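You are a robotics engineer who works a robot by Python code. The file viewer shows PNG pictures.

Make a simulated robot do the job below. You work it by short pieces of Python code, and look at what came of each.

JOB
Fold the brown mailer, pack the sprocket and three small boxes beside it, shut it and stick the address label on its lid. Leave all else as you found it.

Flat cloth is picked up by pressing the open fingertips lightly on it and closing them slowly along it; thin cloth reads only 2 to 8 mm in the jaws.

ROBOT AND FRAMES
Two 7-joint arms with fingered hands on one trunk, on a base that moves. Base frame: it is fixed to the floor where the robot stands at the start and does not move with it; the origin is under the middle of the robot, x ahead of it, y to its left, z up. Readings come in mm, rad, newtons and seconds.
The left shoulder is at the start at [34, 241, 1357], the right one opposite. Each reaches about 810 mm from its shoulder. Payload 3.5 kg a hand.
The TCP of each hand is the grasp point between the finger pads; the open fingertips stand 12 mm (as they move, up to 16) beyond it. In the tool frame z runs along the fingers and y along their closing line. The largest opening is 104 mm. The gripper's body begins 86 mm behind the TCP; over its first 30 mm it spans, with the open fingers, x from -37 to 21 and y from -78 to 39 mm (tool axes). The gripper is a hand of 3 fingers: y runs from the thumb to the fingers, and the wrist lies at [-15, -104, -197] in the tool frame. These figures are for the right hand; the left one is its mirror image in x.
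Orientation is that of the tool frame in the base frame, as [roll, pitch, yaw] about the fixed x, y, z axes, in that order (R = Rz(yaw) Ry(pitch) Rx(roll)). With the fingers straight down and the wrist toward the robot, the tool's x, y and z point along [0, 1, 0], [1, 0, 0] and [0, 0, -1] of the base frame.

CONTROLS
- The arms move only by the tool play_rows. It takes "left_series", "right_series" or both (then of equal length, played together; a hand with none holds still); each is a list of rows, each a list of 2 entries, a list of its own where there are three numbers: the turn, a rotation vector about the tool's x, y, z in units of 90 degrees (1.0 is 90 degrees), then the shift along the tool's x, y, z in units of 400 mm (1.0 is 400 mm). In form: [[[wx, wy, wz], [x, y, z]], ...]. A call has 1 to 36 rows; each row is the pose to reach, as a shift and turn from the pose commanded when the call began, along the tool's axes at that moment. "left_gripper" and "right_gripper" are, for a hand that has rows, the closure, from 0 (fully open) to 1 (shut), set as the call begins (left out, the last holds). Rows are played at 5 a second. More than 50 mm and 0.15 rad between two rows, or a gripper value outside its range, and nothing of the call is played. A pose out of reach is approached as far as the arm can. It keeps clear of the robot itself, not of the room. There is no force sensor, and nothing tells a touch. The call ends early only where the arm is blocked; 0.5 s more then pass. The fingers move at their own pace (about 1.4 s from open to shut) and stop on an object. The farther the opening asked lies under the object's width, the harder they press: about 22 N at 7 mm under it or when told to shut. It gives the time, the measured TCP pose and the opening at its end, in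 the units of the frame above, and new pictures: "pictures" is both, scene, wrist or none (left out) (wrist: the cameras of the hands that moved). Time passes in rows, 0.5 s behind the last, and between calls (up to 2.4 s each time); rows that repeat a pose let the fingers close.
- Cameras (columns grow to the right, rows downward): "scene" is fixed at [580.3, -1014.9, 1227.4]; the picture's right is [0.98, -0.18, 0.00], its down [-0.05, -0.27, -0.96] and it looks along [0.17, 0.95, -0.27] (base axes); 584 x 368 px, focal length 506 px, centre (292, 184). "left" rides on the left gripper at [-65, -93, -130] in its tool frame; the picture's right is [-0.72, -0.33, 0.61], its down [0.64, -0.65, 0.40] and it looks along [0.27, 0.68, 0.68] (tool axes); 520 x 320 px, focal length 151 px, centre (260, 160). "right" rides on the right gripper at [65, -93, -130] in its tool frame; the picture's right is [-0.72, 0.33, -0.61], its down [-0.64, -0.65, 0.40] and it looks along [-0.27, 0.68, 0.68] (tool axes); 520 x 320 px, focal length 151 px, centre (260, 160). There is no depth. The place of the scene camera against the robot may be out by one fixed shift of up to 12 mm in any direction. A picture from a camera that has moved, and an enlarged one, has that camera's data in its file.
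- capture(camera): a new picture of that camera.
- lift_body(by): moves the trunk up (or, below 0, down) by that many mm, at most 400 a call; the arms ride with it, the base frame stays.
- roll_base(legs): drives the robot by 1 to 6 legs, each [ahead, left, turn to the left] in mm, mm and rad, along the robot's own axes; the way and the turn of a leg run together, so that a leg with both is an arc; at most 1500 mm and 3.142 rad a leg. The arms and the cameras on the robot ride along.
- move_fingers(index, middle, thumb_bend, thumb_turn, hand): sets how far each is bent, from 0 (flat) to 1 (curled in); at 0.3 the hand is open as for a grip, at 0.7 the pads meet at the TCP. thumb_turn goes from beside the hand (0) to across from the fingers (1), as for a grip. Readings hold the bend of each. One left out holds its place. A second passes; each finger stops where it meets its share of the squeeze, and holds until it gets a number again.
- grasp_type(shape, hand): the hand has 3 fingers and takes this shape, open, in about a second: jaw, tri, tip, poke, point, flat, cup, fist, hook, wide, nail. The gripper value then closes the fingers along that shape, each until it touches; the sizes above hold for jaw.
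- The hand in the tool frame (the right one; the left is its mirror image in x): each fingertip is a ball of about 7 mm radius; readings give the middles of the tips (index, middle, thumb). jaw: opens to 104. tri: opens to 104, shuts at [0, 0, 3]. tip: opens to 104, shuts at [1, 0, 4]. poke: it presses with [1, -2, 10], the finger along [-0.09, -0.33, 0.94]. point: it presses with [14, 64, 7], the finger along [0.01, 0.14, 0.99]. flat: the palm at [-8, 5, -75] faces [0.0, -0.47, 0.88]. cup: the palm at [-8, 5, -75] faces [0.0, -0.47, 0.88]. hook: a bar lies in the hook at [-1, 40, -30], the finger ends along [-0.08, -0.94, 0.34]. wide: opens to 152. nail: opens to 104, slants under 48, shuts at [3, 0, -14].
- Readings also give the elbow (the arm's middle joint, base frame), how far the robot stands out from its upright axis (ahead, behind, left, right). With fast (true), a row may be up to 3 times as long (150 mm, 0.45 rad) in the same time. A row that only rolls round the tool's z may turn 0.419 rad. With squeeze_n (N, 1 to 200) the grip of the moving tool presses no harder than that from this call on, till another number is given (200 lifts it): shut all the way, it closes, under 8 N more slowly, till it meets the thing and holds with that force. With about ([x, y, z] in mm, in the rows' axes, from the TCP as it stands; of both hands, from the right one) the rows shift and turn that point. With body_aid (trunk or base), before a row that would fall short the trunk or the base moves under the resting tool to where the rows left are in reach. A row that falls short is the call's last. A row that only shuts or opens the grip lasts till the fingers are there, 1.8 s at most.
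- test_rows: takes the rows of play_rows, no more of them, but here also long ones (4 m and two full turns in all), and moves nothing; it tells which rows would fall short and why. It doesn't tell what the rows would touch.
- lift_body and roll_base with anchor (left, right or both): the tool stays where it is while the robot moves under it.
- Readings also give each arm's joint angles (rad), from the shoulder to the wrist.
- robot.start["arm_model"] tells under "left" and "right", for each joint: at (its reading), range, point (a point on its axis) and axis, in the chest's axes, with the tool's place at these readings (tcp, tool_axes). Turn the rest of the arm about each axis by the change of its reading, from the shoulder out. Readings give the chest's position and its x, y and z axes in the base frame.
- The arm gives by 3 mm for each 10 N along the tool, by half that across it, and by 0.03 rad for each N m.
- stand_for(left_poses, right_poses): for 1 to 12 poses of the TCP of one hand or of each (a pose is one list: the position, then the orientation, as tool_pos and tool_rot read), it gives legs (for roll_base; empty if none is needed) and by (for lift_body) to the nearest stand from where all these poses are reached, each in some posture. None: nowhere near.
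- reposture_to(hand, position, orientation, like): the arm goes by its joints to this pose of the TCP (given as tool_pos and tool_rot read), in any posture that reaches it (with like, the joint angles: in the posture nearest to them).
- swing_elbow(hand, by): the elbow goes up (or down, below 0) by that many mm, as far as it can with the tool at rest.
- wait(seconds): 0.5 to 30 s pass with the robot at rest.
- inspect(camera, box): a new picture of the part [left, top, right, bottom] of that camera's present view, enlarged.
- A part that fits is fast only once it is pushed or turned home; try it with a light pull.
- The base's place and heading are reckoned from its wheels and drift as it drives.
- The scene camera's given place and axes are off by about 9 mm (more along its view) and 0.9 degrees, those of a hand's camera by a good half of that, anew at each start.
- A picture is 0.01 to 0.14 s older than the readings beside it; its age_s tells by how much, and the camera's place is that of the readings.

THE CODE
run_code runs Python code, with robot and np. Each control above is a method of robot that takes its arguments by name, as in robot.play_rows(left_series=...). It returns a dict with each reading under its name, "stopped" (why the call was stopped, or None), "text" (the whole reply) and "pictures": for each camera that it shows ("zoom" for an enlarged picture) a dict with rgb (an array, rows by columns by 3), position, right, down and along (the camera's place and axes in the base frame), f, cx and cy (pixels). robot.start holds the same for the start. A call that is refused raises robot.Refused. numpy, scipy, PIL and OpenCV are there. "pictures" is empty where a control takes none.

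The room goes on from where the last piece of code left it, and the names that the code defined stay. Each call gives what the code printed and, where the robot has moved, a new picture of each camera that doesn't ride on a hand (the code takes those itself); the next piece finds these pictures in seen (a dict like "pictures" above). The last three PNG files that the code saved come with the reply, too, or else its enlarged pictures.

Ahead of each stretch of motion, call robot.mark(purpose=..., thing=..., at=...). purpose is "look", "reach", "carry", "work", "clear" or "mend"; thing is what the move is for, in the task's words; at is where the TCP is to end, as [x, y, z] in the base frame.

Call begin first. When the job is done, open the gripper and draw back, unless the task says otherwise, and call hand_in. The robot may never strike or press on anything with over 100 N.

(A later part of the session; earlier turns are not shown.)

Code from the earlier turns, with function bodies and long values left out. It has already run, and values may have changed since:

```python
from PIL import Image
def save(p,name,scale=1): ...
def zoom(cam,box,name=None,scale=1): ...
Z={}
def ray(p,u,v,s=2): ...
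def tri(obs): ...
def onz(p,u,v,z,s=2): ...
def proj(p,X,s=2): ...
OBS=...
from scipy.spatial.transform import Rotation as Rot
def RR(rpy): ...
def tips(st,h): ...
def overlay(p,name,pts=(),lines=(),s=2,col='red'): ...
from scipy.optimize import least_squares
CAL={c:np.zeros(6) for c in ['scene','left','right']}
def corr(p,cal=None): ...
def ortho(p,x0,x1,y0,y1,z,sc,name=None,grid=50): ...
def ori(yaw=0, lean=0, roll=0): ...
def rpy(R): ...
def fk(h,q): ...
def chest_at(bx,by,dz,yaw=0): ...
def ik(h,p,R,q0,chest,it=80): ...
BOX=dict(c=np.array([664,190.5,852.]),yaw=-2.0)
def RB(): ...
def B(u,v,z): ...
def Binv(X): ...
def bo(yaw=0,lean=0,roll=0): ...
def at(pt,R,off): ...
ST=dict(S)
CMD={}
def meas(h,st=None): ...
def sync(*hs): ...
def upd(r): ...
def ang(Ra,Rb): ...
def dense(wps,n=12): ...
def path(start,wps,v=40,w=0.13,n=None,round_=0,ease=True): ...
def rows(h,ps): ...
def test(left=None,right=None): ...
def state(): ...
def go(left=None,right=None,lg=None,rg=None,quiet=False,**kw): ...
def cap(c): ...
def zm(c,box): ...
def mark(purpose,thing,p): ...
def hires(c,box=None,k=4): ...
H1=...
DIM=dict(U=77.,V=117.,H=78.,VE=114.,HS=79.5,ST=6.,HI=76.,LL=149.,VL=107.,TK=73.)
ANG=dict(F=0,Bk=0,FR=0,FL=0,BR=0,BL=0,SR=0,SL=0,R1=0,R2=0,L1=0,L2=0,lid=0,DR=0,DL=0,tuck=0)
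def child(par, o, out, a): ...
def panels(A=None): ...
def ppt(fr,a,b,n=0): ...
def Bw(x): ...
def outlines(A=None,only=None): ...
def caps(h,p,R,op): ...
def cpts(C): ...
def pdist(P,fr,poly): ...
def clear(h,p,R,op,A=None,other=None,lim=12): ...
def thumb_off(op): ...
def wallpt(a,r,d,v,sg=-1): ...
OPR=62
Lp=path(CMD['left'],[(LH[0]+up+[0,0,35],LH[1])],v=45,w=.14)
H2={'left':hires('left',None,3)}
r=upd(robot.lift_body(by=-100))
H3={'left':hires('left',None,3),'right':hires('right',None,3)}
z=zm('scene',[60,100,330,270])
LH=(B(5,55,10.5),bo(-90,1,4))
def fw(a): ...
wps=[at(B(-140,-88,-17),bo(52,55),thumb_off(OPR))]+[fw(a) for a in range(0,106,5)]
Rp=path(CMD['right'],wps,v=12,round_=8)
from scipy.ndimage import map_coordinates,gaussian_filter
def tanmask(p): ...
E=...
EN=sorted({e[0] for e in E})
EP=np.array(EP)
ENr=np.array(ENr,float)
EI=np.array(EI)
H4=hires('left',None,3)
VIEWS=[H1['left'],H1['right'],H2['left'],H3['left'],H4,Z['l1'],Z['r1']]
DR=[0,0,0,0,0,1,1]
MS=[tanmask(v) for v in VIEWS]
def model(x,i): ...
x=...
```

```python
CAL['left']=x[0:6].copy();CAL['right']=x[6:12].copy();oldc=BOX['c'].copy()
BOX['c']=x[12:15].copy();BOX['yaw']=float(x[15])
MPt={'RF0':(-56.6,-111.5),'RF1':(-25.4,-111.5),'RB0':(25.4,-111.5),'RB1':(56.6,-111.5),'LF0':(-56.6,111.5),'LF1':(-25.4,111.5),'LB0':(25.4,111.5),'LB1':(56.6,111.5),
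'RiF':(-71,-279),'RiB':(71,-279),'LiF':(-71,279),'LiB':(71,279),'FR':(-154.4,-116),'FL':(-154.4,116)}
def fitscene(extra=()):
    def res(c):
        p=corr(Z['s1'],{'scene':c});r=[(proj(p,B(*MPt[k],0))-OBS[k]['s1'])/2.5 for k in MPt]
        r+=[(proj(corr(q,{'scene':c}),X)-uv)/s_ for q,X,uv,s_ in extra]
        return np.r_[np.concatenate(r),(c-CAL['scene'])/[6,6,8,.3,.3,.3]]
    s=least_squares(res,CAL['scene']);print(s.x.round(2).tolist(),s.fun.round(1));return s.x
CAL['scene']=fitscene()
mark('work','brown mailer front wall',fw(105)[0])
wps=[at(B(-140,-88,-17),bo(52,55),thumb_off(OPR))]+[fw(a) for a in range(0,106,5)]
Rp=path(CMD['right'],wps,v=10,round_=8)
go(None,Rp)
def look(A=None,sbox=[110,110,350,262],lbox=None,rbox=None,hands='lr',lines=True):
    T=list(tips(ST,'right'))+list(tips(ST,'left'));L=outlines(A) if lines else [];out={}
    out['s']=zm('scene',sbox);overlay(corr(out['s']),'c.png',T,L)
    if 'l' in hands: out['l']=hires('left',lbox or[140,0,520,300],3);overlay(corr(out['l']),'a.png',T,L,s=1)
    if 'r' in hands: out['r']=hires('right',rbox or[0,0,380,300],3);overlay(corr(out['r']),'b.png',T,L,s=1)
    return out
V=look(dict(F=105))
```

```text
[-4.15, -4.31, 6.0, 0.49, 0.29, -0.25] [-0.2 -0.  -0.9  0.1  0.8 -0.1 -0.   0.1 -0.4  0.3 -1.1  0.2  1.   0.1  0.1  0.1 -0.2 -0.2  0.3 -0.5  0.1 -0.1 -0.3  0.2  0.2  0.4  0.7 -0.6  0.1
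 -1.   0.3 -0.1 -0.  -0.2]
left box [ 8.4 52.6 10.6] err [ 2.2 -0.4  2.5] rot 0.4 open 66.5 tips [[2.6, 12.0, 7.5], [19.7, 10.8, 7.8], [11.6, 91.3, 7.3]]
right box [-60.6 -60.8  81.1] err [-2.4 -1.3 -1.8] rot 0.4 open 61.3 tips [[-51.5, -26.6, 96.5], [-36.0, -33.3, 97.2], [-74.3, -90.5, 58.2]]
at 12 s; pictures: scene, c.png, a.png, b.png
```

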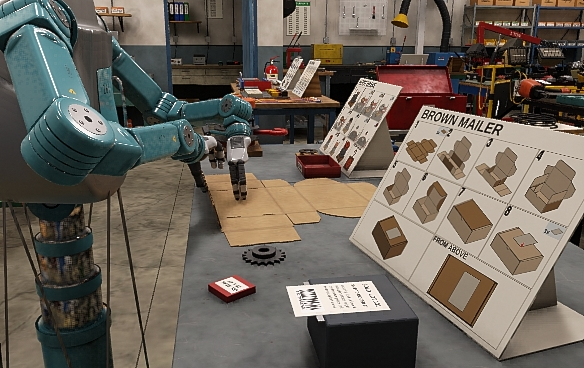

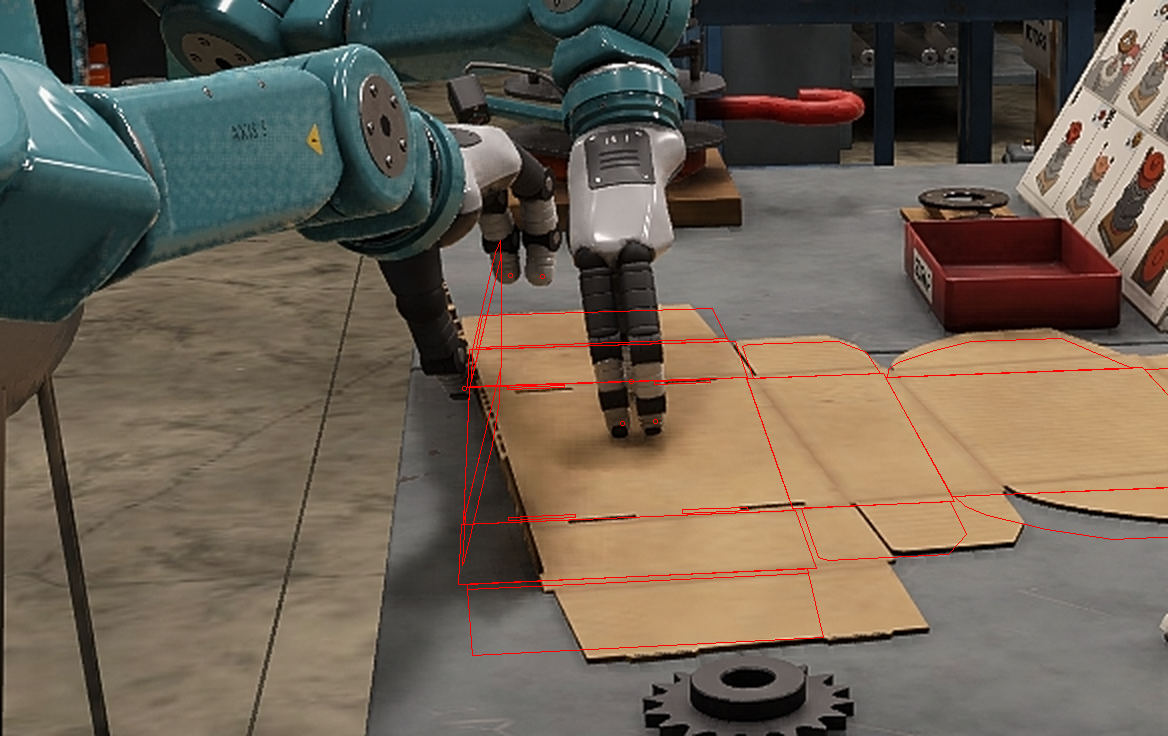

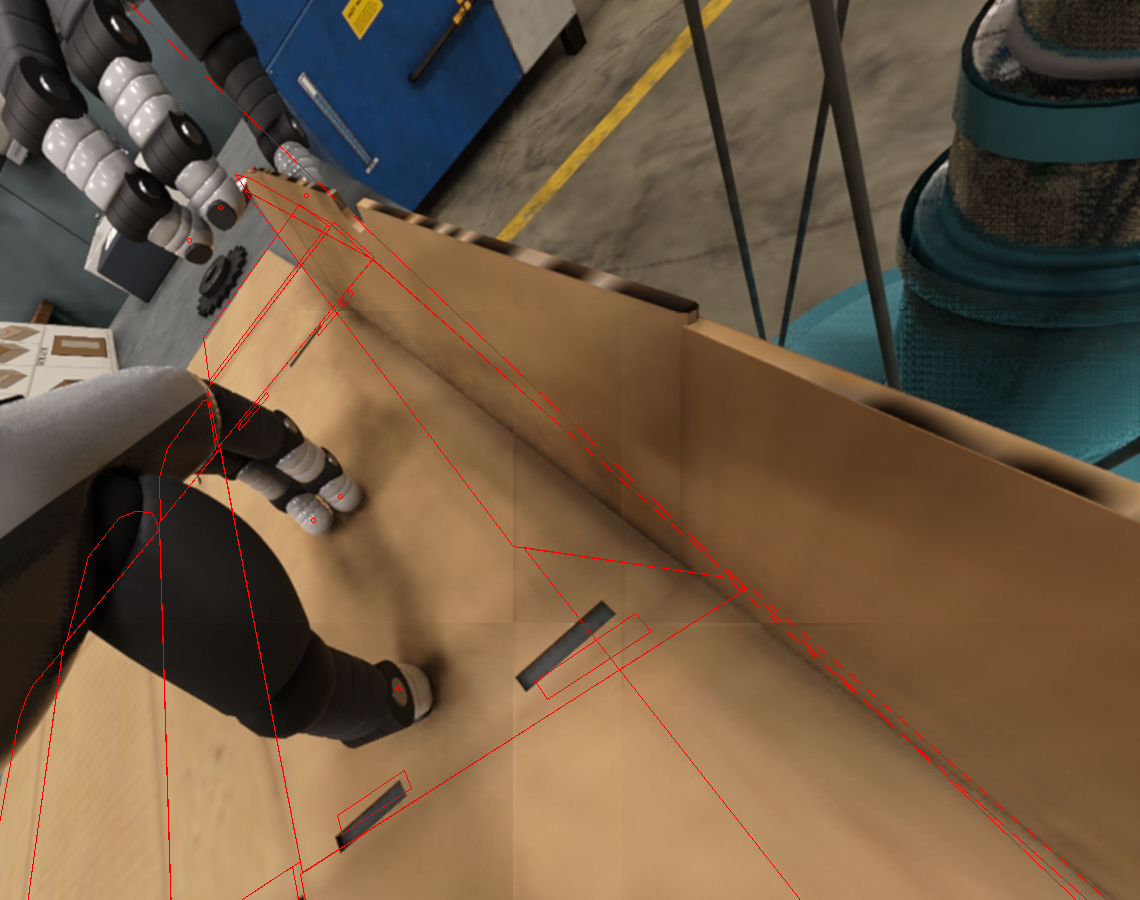

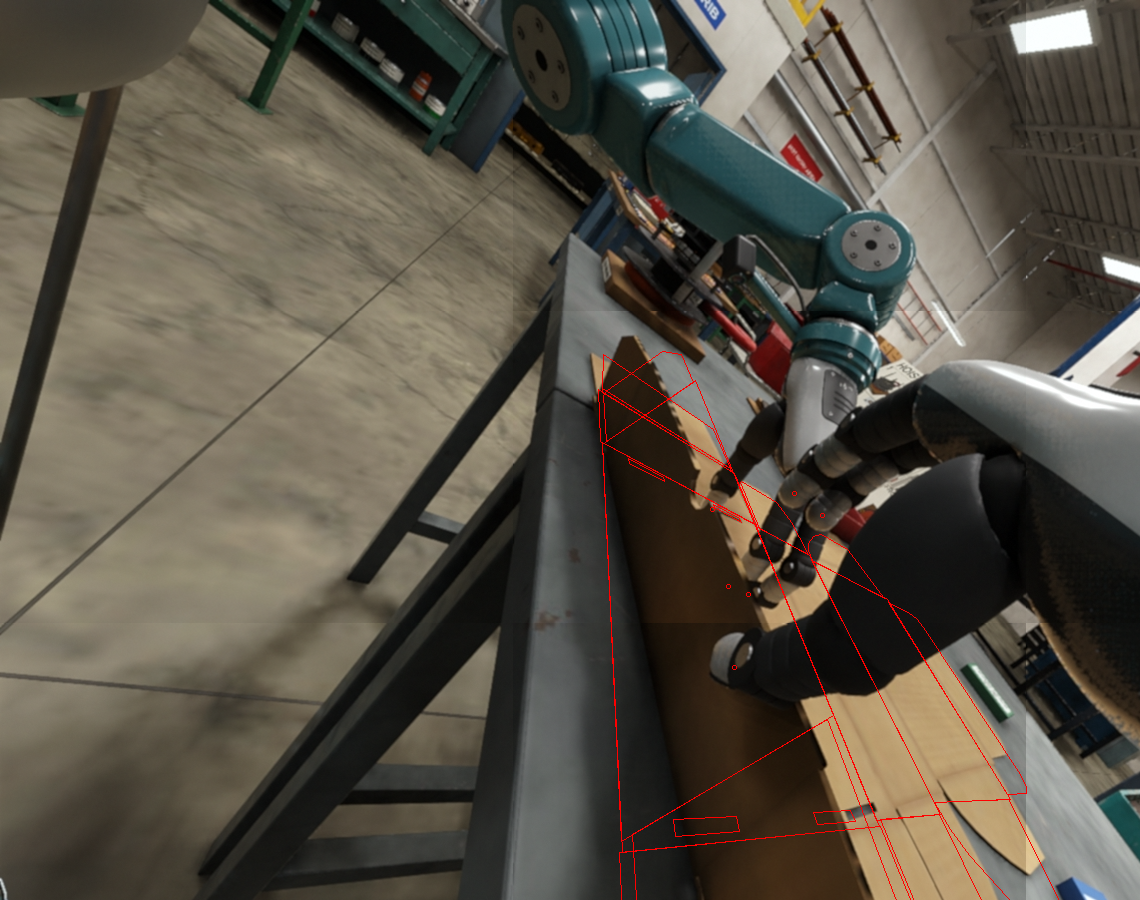

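```python
H5=hires('scene',[160,140,430,270],5)
im0=np.asarray(H1['scene']['rgb']);im1=np.asarray(H5['rgb'])
Image.fromarray(np.vstack([im0[:450],im1[100:550]])).save('a.png')
ortho(corr(H5),520,1060,-130,520,BOX['c'][2],1.7,'b.png');
```

```text
at 12 s; pictures: a.png, b.png
```

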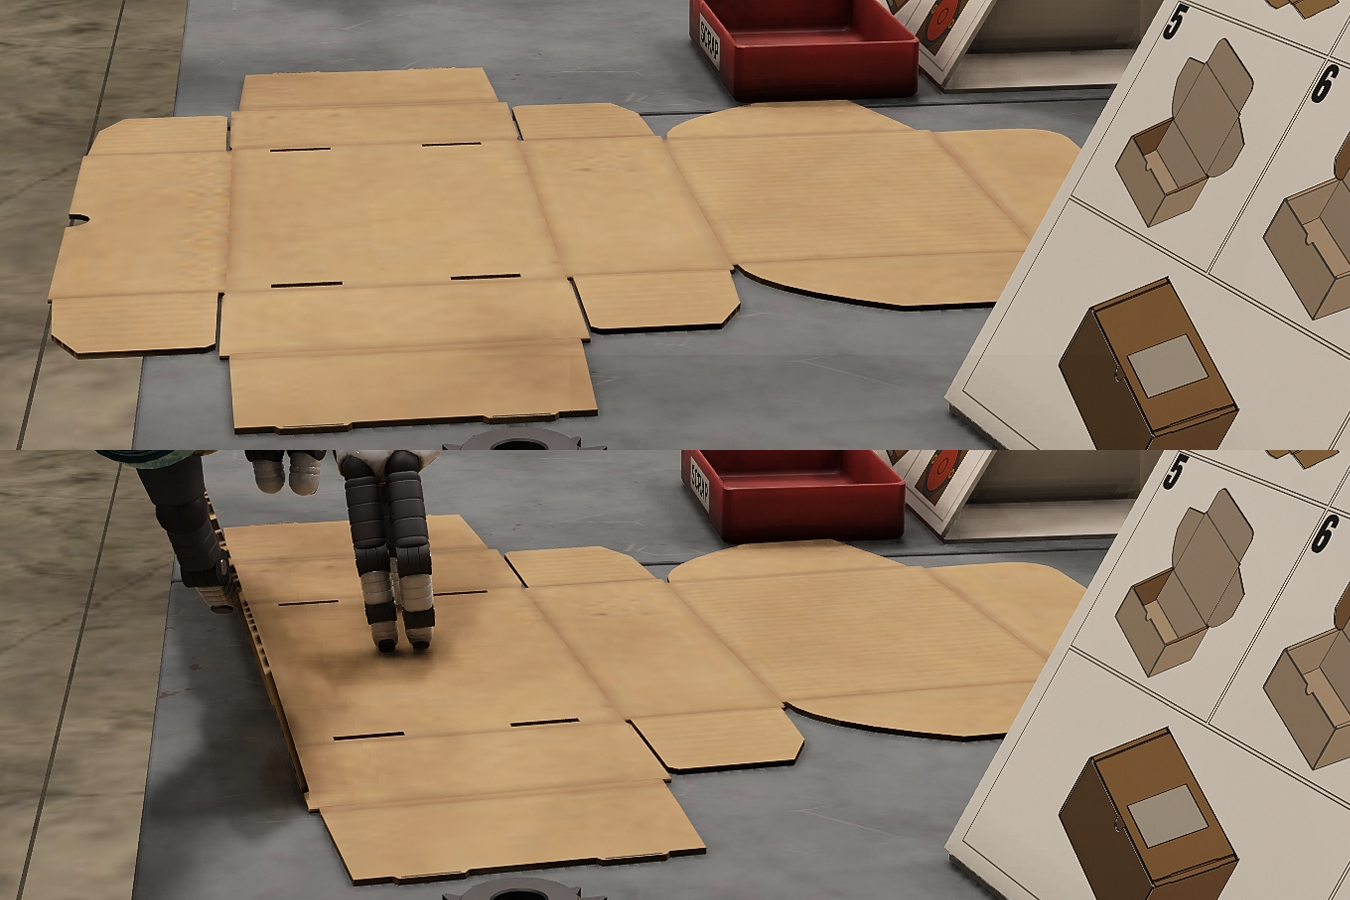

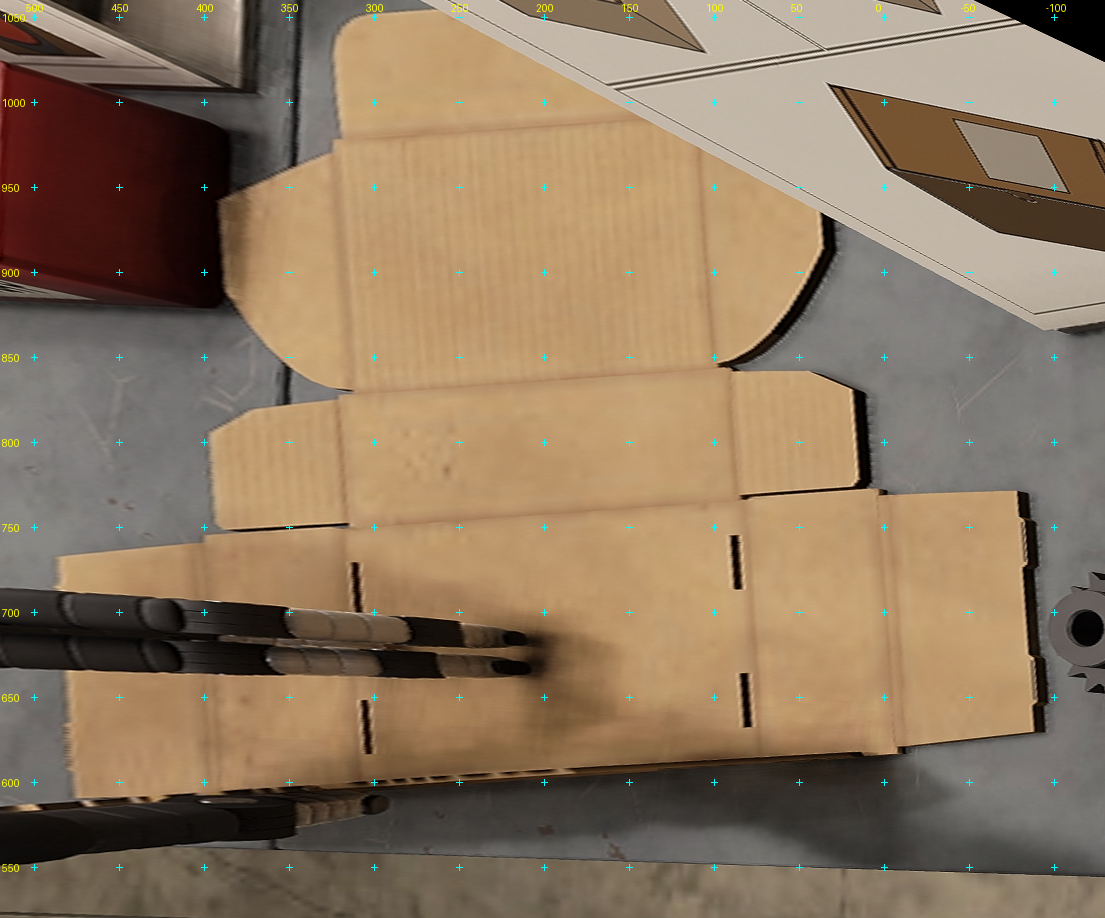

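```python
BOX['c']=np.array([681.,196,854.4]);BOX['yaw']=4.1
DIM.update(H=77.5)
def fit(obs,free=(),pose=True,A0=None,verbose=True):
    """obs: (pic, scale, panel, a, b, n, (u,v))"""
    A0={**ANG,**(A0 or{})};c0=BOX['c'].copy();y0=BOX['yaw'];C={id(o[0]):corr(o[0]) for o in obs}
    def res(x):
        if pose: BOX['c']=c0+[x[0],x[1],0];BOX['yaw']=y0+x[2]
        P=panels({**A0,**dict(zip(free,x[3:]))});r=[]
        for pic,s,pn,a,b,n,uv in obs:
            p=C[id(pic)];X=Bw(ppt(P[pn][0],a,b,n));r+=list((proj(p,X,s)-uv)/s/p['f']*np.linalg.norm(X-p['position']))
        return np.r_[r,x[:3]*.02,(x[3:]-[A0[k] for k in free])*.01]
    s=least_squares(res,np.r_[0,0,0,[A0[k] for k in free]]);res(s.x)
    out=dict(zip(free,s.x[3:].round(1).tolist()))
    if verbose: print('box',BOX['c'],round(BOX['yaw'],2),out,'res',s.fun[:2*len(obs)].round(1))
    return out
l=V['l']
obs=[(l,1,'base',-56.6,114.5,0,(615,613)),(l,1,'base',-56.6,109,0,(604,601)),(l,1,'base',-25.4,109,0,(516,679)),(l,1,'base',-25.4,114.5,0,(526,692)),
(l,1,'base',25.4,109,0,(398,781)),(l,1,'base',56.6,114.5,0,(341,852)),(l,1,'R2',76,-71,0,(271,251)),(l,1,'F',77.5,-116,0,(692,314)),
(V['s'],2,'R2',76,-71,0,(588,658)),(V['s'],2,'R2',76,71,0,(928,628))]
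a=fit(obs,['F'],A0=dict(F=80))
overlay(corr(V['l']),'a.png',[],outlines(a),s=1);overlay(corr(V['s']),'c.png',[],outlines(a));state()
```

```text
box [680.8 197.1 854.4] 3.98 {'F': 76.8} res [ 1.   0.6 -0.8 -0.8 -0.1 -1.4  0.9  0.2 -0.7  0.1 -0.9  2.4 -5.5 -3.3 -0.6 -0.7 -1.1 -0.7 -0.7 -1.1]
left box [-1.5 54.  10.6] err [ 2.2 -0.4  2.5] rot 0.4 open 66.5 tips [[-11.5, 14.2, 7.5], [5.4, 11.2, 7.8], [5.6, 92.1, 7.3]]
right box [-81.9 -51.6  81.1] err [-2.4 -1.3 -1.8] rot 0.4 open 61.3 tips [[-69.3, -18.6, 96.5], [-54.6, -26.9, 97.2], [-98.7, -79.7, 58.2]]
at 12 s; pictures: a.png, c.png
```

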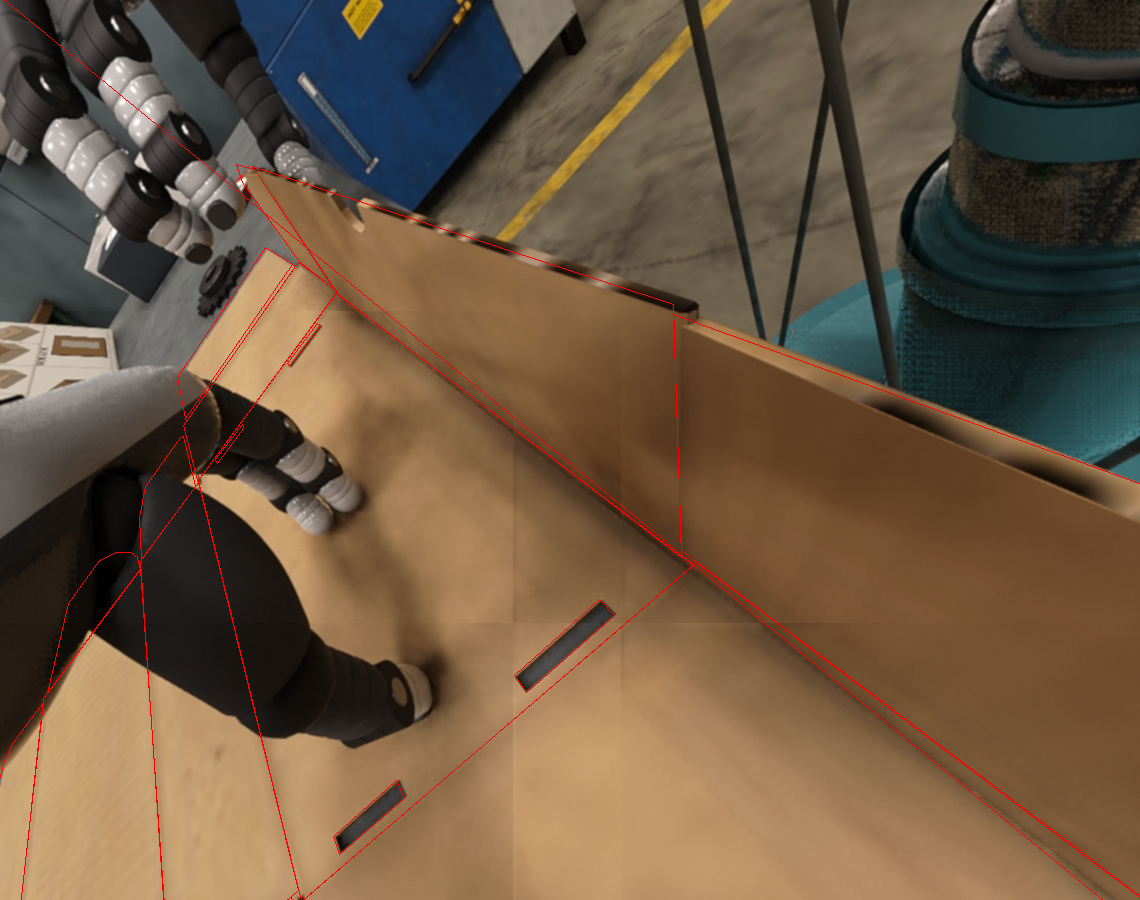

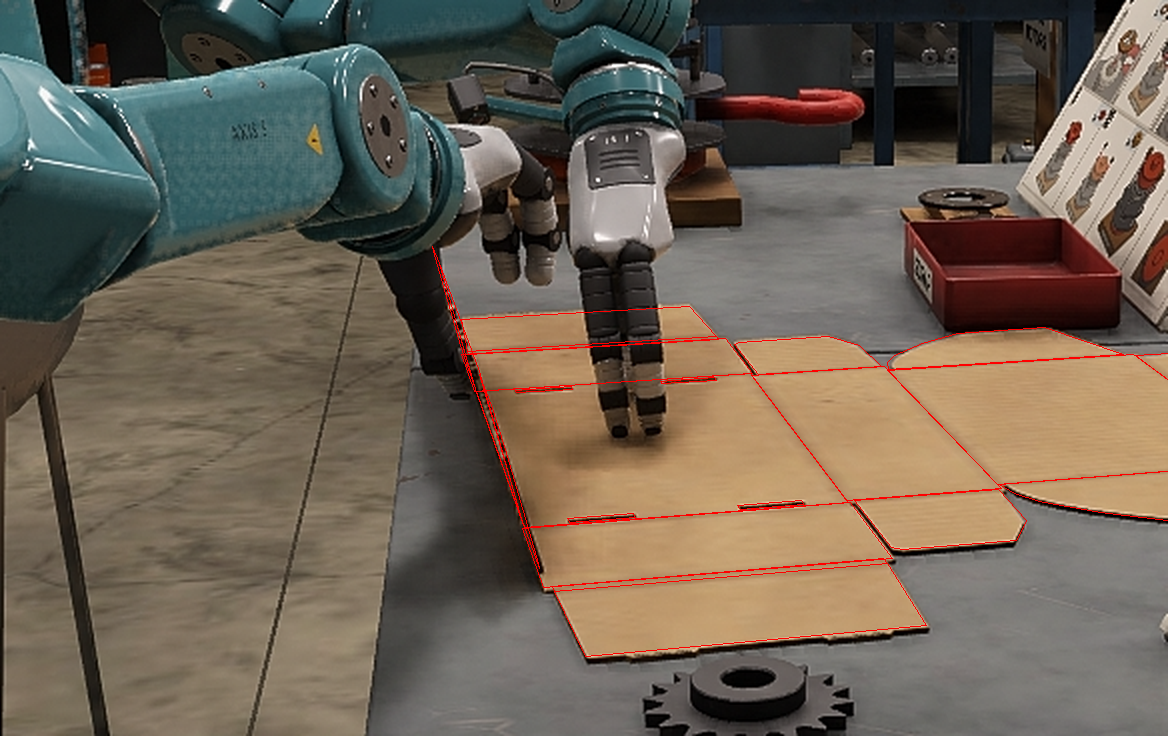

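```python
def fw(a,v=-15):
    R=bo(75,38,-15);return at(wallpt(a,60,9,v)+[0,0,-1.5],R,thumb_off(OPR))
LH=(CMD['left'][0]+[1,0,-4],CMD['left'][1])
for a in[50,80,100,115,125]: print(a,clear('right',*fw(a),OPR,dict(F=a),('left',*meas('left'),67)),clear('left',*meas('left'),67,dict(F=a)),(fw(a)[0]+fw(a)[1]@[65,-93,-130]).round())
Rp=path(CMD['right'],[(CMD['right'][0]+[-14,0,-7],CMD['right'][1]),fw(52)],v=20,round_=8)
test(None,Rp)
mark('work','brown mailer front wall',fw(52)[0])
go(path(CMD['left'],[LH],n=3),Rp)
V=look(dict(F=65),hands='l')
```

```text
50 {'F': ('t', -7)} {'base': ('f', -5), 'table': ('f', -2)} [456.  66. 945.]
80 {'F': ('t', -2), 'hand': ('f', 'palm', 34)} {'base': ('f', -5), 'table': ('f', -2)} [482.  68. 963.]
100 {'F': ('t', -3), 'hand': ('f', 'palm', 14)} {'base': ('f', -5), 'table': ('f', -2)} [503.  70. 966.]
115 {'F': ('t', -3), 'hand': ('f', 'palm', -2)} {'base': ('f', -5), 'table': ('f', -2)} [518.  71. 963.]
125 {'F': ('t', -4), 'hand': ('f', 'palm', -11)} {'base': ('f', -5), 'F': ('f', 1), 'table': ('f', -2)} [528.  71. 960.]
every row is in reach
right fingertips at the last pose, as now bent (base frame): [[556.0, 236.0, 938.0], [572.0, 233.0, 942.0], [562.0, 172.0, 894.0]]
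left box [-1.4 52.1 10.3] err [ 1.4 -2.3  6.2] rot 0.4 open 65.9 tips [[-11.5, 12.3, 7.2], [5.4, 9.3, 7.5], [5.0, 92.3, 8.2]]
right box [-121.3   13.5   65.5] err [-0.9 -0.5 -0.3] rot 0.3 open 61.7 tips [[-123.8, 47.6, 83.4], [-108.2, 43.7, 88.6], [-121.4, -15.8, 40.6]]
at 14 s; pictures: scene, c.png, a.png
```

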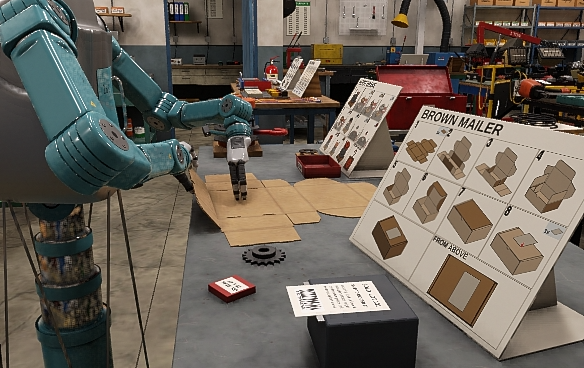

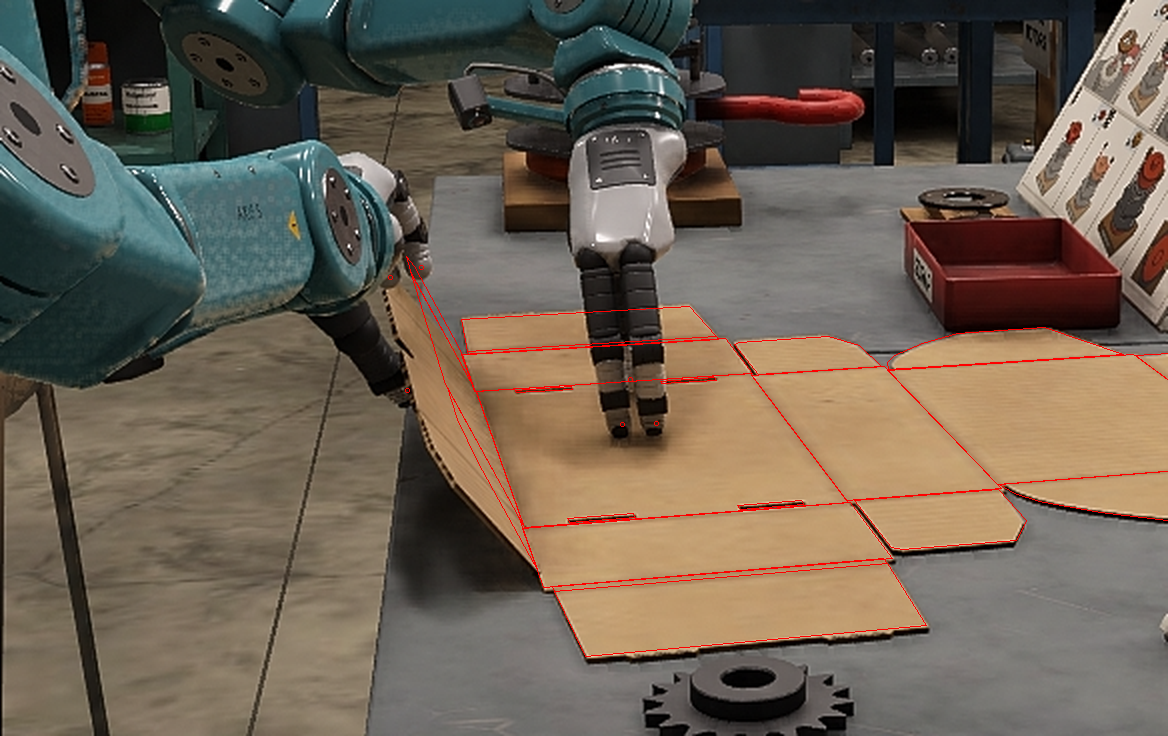

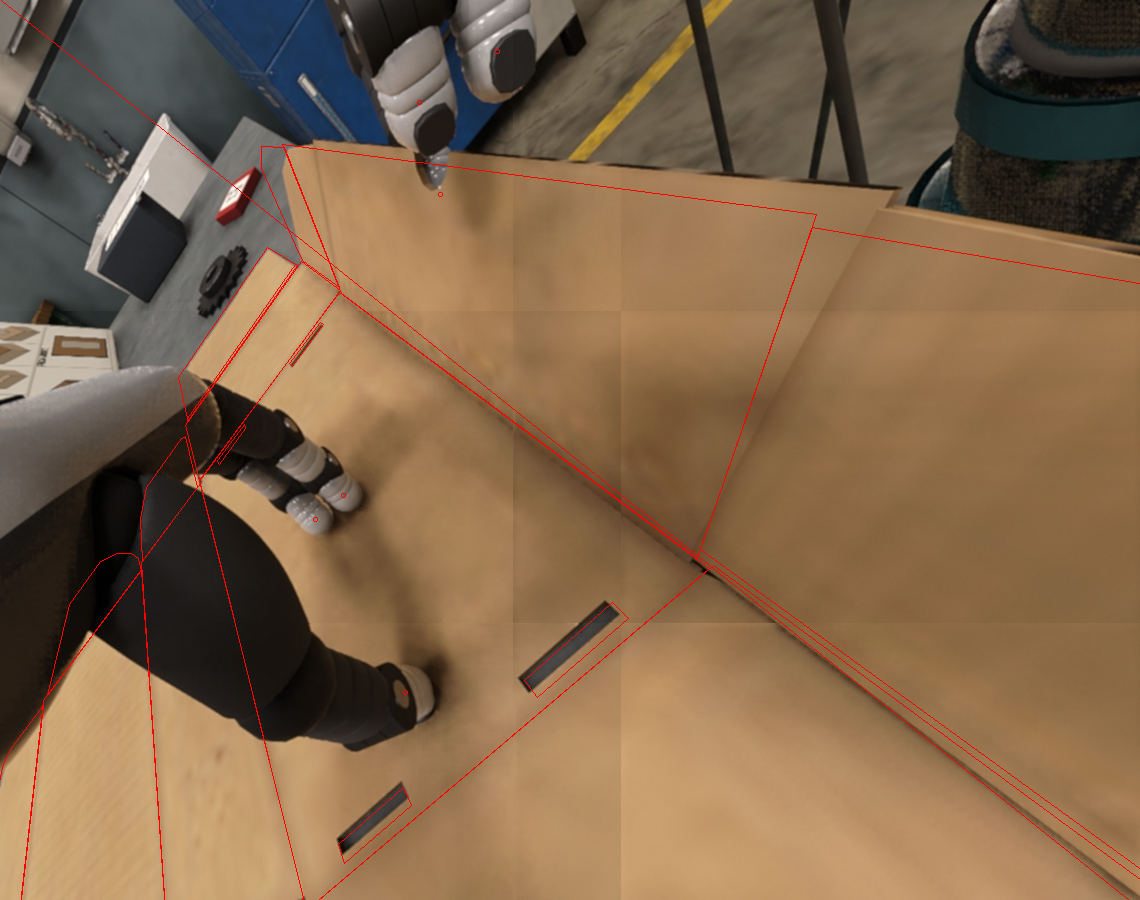

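```python
def rot_about(pose,pt,axis,deg):
    Q=Rot.from_rotvec(np.asarray(axis)/np.linalg.norm(axis)*np.radians(deg)).as_matrix();return pt+Q@(pose[0]-pt),Q@pose[1]
def lroll(pose,deg,tipx=6):
    # lean the holding hand about the line of its fingertips; deg>0 takes the body toward +u
    pt=pose[0]+pose[1]@[tipx,0,4];ax=pose[1][:,1].copy();ax[2]=0;ax=-ax/np.linalg.norm(ax)
    p,R=rot_about((pose[0],pose[1]),pt,ax,deg);return p+np.cross(ax,[0,0,1])*7*np.radians(deg),R
LH0=CMD['left'];LH1=lroll(LH0,20);print(Binv(LH0[0]),Binv(LH1[0]),Binv(LH1[0]+LH1[1]@[0,0,-100]))
def fw(a,v=-15):
    R=bo(75,38,-15);return at(wallpt(a,60,9,v)+[0,0,-1.5],R,thumb_off(OPR))
for a in[100,115,125,135]: print(a,clear('right',*fw(a),OPR,dict(F=a),('left',*LH1,67)),clear('left',*LH1,67,dict(F=a)))
Rp=path(CMD['right'],[fw(a) for a in range(55,126,5)],v=10,round_=5)
Lp=path(CMD['left'],[LH1],w=.08);test(Lp,Rp);print(len(Lp),len(Rp))
```

```text
[-2.7 54.5  4.1] [ 1.3 54.1  6. ] [ 28.9  53.  102.1]
100 {'F': ('t', -3)} {'base': ('f', -7), 'table': ('f', -8)}
115 {'F': ('t', -3), 'hand': ('f', 'palm', 32)} {'base': ('f', -7), 'table': ('f', -8)}
125 {'F': ('t', -4), 'hand': ('f', 'palm', 22)} {'base': ('f', -7), 'table': ('f', -8)}
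135 {'F': ('t', -4), 'hand': ('f', 'palm', 14)} {'base': ('f', -7), 'F': ('f', 11), 'table': ('f', -8)}
every row is in reach
left fingertips at the last pose, as now bent (base frame): [[671.0, 210.0, 858.0], [688.0, 208.0, 853.0], [682.0, 292.0, 856.0]]
right fingertips at the last pose, as now bent (base frame): [[627.0, 241.0, 950.0], [643.0, 237.0, 955.0], [633.0, 178.0, 907.0]]
6 9
at 14 s; pictures: scene
```

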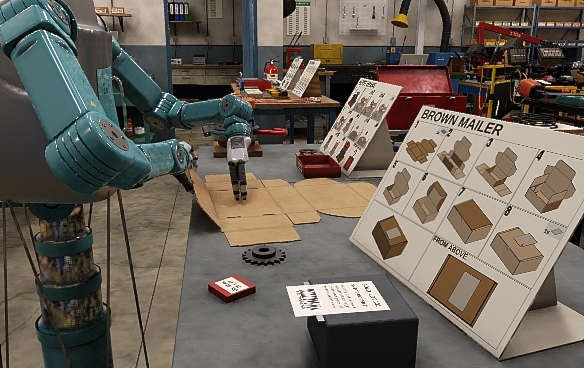

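```python
mark('work','brown mailer front wall',fw(125)[0])
go(Lp,Rp)
V=look(dict(F=125),hands='');import shutil;shutil.copy('c.png','b.png')
go(None,path(CMD['right'],[fw(a,-15-(125-a)*.8) for a in range(120,69,-5)],v=15,round_=5))
V=look(dict(F=90),hands='l')
```

```text
left box [ 4.4 51.6 12.5] err [ 3.3 -2.3  6.5] rot 1.0 open 66.5 tips [[-6.2, 11.8, 12.2], [10.7, 10.4, 8.1], [9.1, 94.1, 7.6]]
right box [-49.1  13.4  78.8] err [ 0.2 -0.6  0.4] rot 0.5 open 59.3 tips [[-51.3, 47.5, 96.7], [-35.7, 43.5, 101.9], [-49.5, -15.1, 54.4]]
left box [ 4.5 51.7 12.4] err [ 3.4 -2.2  6.4] rot 1.0 open 66.5 tips [[-6.1, 11.9, 12.2], [10.8, 10.5, 8.1], [9.2, 94.2, 7.5]]
right box [-105.5  -30.    75.2] err [-0.2  0.  -2.2] rot 0.2 open 62.5 tips [[-107.9, 4.1, 93.1], [-92.3, 0.2, 98.3], [-106.6, -59.4, 50.1]]
at 18 s; pictures: scene, b.png, c.png, a.png
```

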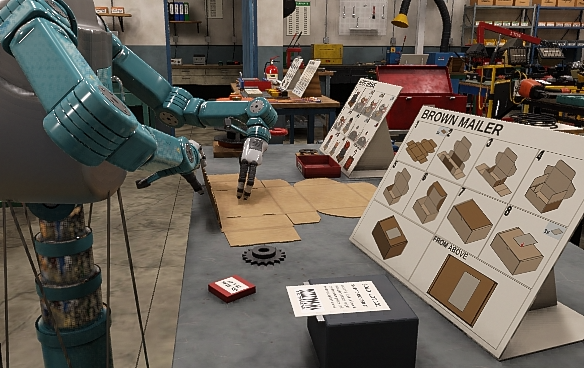

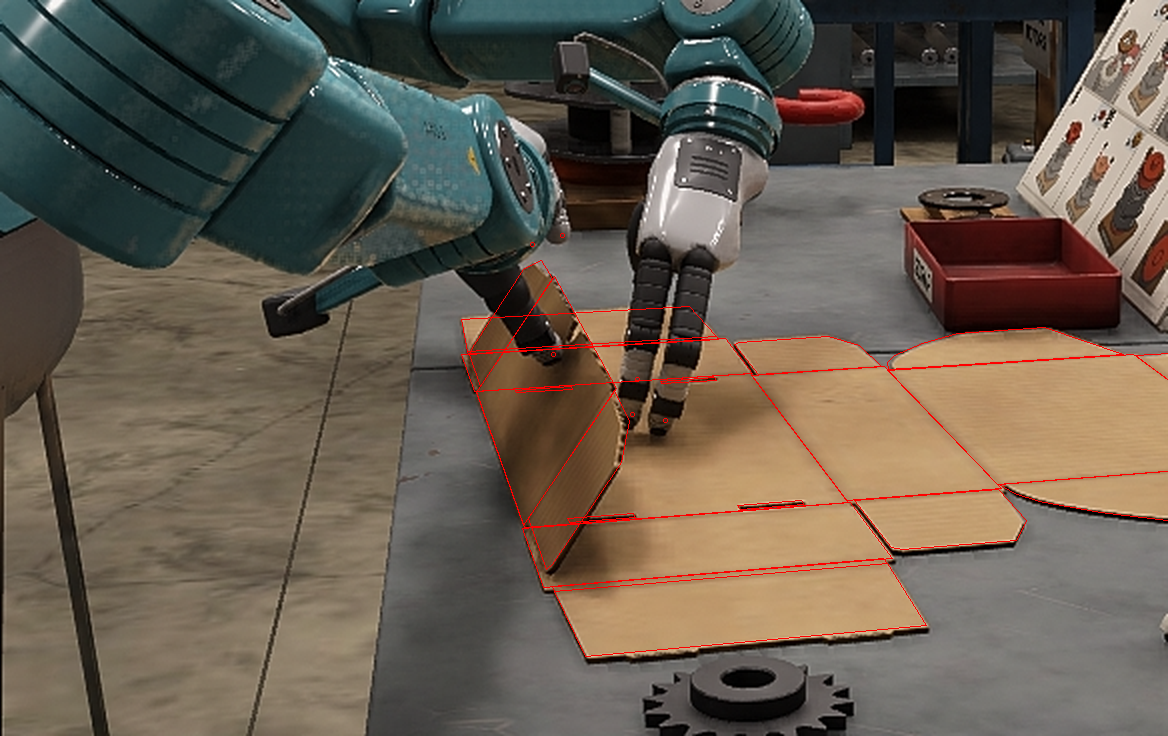

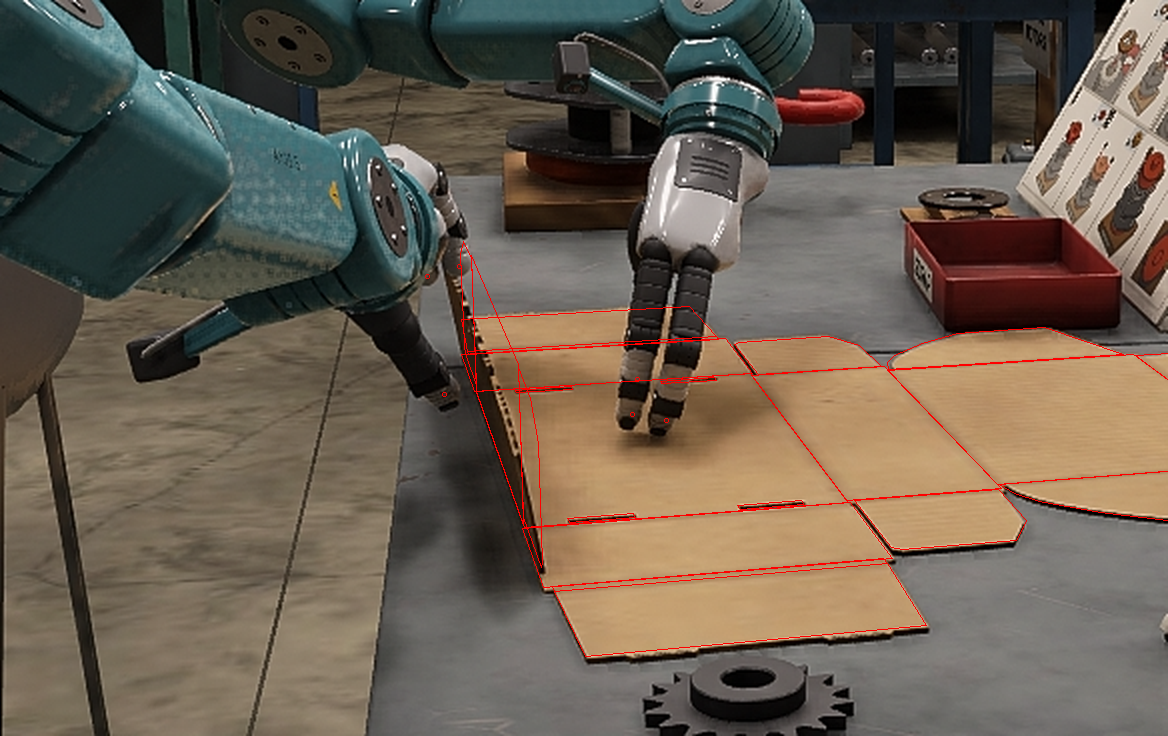

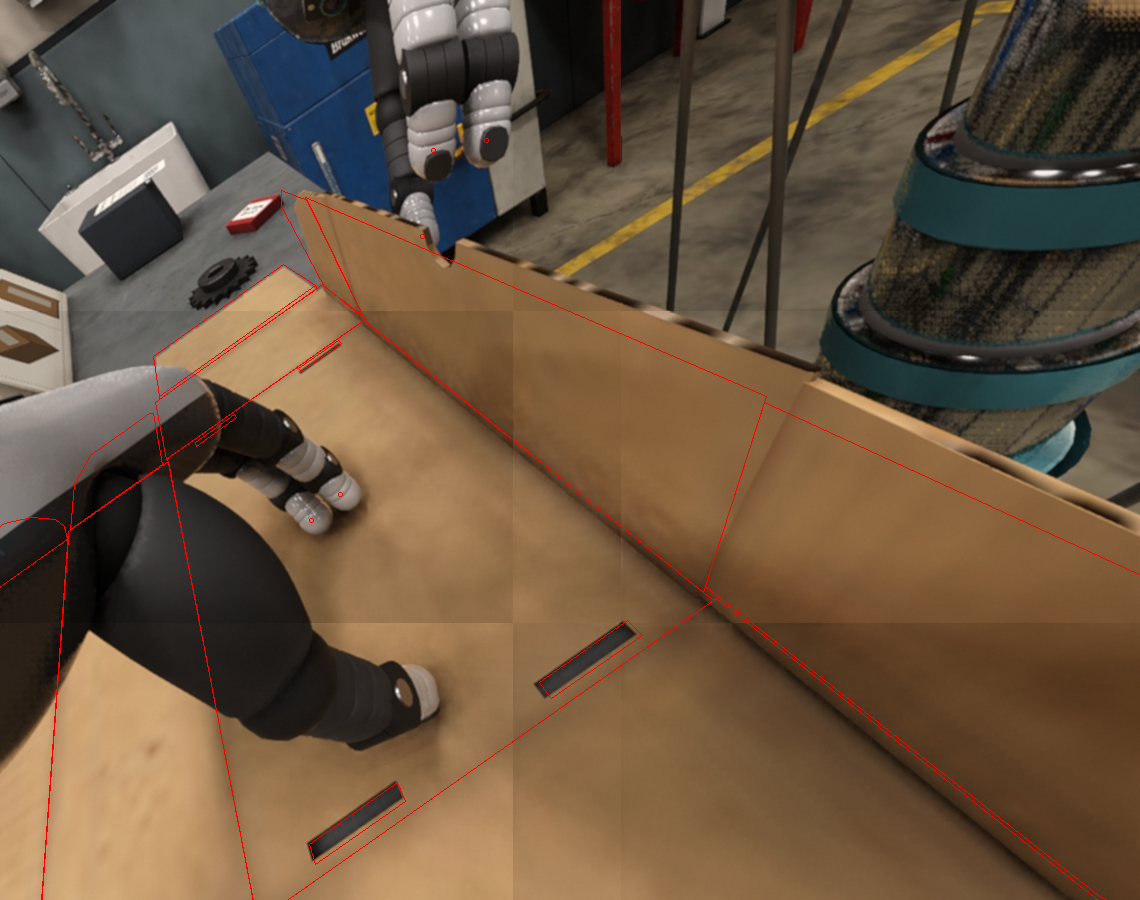

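```python
def scan(pic,s,key,vals,name,only=None,A=None):
    L=[]
    for v in vals: L+=outlines({**(A or{}),key:v},only or[key])
    overlay(corr(pic),name,[],L,s=s)
print(fit([(V['l'],1,'F',77.5,-116,0,(812,372)),(V['s'],2,'FR',48,-75,-1,(517,455))],['F'],pose=False,A0=dict(F=82)))
ANG['F']=82.5
def pp(name,a,b,n,A=None): return Bw(ppt(panels(A)[name][0],a,b,n))+[0,0,-1.5]
def ear(name,be,R,op=OPR,b=52,a=45,A=None):
    k={'FR':1,'FL':-1,'BR':-1,'BL':1}[name]
    return at(pp(name,b,-k*a,-9,{**(A or{}),name:be}),R,thumb_off(op))
def fr_(be): return ear('FR',be,bo(75+15*max(be,0)/135,38,-8),A=dict(F=84))
for be in[-10,0,30,60,90,120,138]: print(be,clear('right',*fr_(be),OPR,dict(FR=be,F=84),('left',*meas('left'),67)),Binv(fr_(be)[0]))
Rp=path(CMD['right'],[fr_(-12)],v=30,ease=False)
Rp+=path(Rp[-1],[fr_(b) for b in range(-7,139,5)],v=14,round_=4)
test(None,Rp);print(len(Rp))
```

```text
box [680.8 197.1 854.4] 3.98 {'F': 84.3} res [  1.8   0.7  -2.6 -23.8]
{'F': 84.3}
-10 {'F': ('f', 1), 'FR': ('t', -2)} [ -95.8 -135.5   67.6]
0 {'F': ('f', -1), 'FR': ('t', -2)} [ -86.9 -137.8   68.5]
30 {'FR': ('t', -2)} [ -61.5 -135.2   71.4]
60 {'FR': ('t', -2)} [ -41.  -119.4   73.7]
90 {'FR': ('t', -3)} [-31.2 -94.6  74.9]
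120 {'FR': ('t', -3)} [-35.3 -67.5  74.6]
138 {'FR': ('t', -2), 'hand': ('f', 'f', 36)} [-44.3 -53.2  73.8]
every row is in reach
right fingertips at the last pose, as now bent (base frame): [[630.0, 172.0, 947.0], [647.0, 173.0, 949.0], [647.0, 112.0, 901.0]]
15
at 18 s; pictures: scene
```

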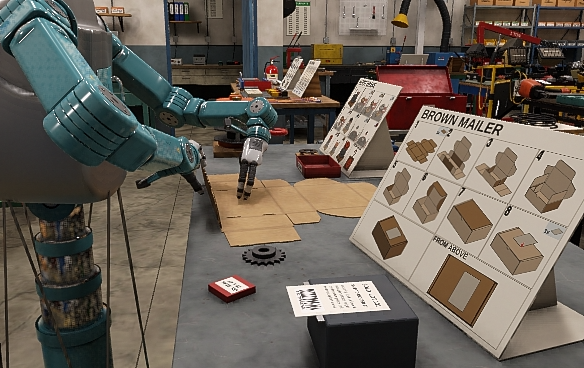

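```python
ANG['F']=83
def fr_(be): return ear('FR',be,bo(75+15*max(be,0)/135,42,-8),a=52,A=dict(F=85))
Rp=path(CMD['right'],[fr_(-14)],v=30,ease=False)
Rp+=path(Rp[-1],[fr_(b) for b in np.linspace(-7,132,29)],v=14,round_=4)
mark('work','brown mailer front right ear',Rp[-1][0])
go(None,Rp)
V=look(dict(FR=132),hands='');shutil.copy('c.png','b.png')
Rq=bo(70,45,0)
Rp=path(CMD['right'],[at(B(-15,-100,60),fr_(110)[1],thumb_off(OPR)),at(B(25,-140,62),bo(85,43,-4),thumb_off(OPR)),at(B(110,-165,50),Rq,thumb_off(OPR))],v=30,round_=20)
for p in Rp: print(clear('right',*p,OPR,dict(FR=90),('left',*meas('left'),67)),end=' ')
mark('reach','brown mailer lid flap',Rp[-1][0])
go(None,Rp)
V=look(dict(FR=90),hands='lr')
```

```text
left box [ 4.5 51.6 12.4] err [ 3.4 -2.3  6.4] rot 1.0 open 66.7 tips [[-6.1, 11.8, 12.1], [10.8, 10.4, 8.1], [9.2, 94.1, 7.5]]
right box [-39.6 -61.1  80.8] err [ 1.3 -1.4 -1.5] rot 0.3 open 61.0 tips [[-48.6, -30.2, 101.9], [-32.0, -30.0, 105.2], [-35.1, -87.9, 54.3]]
{'FR': ('t', -10)} {'FR': ('t', -5)} {} {} {} {} {} {} left box [ 4.5 51.6 12.4] err [ 3.4 -2.3  6.4] rot 1.0 open 66.7 tips [[-6.1, 11.8, 12.1], [10.8, 10.4, 8.1], [9.2, 94.1, 7.5]]
right box [ 118.4 -143.9   80.7] err [ 0.1 -2.2  1. ] rot 0.4 open 63.6 tips [[122.7, -114.1, 104.7], [138.7, -119.7, 105.6], [110.2, -166.8, 49.5]]
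at 24 s; pictures: scene, c.png, a.png, b.png
```

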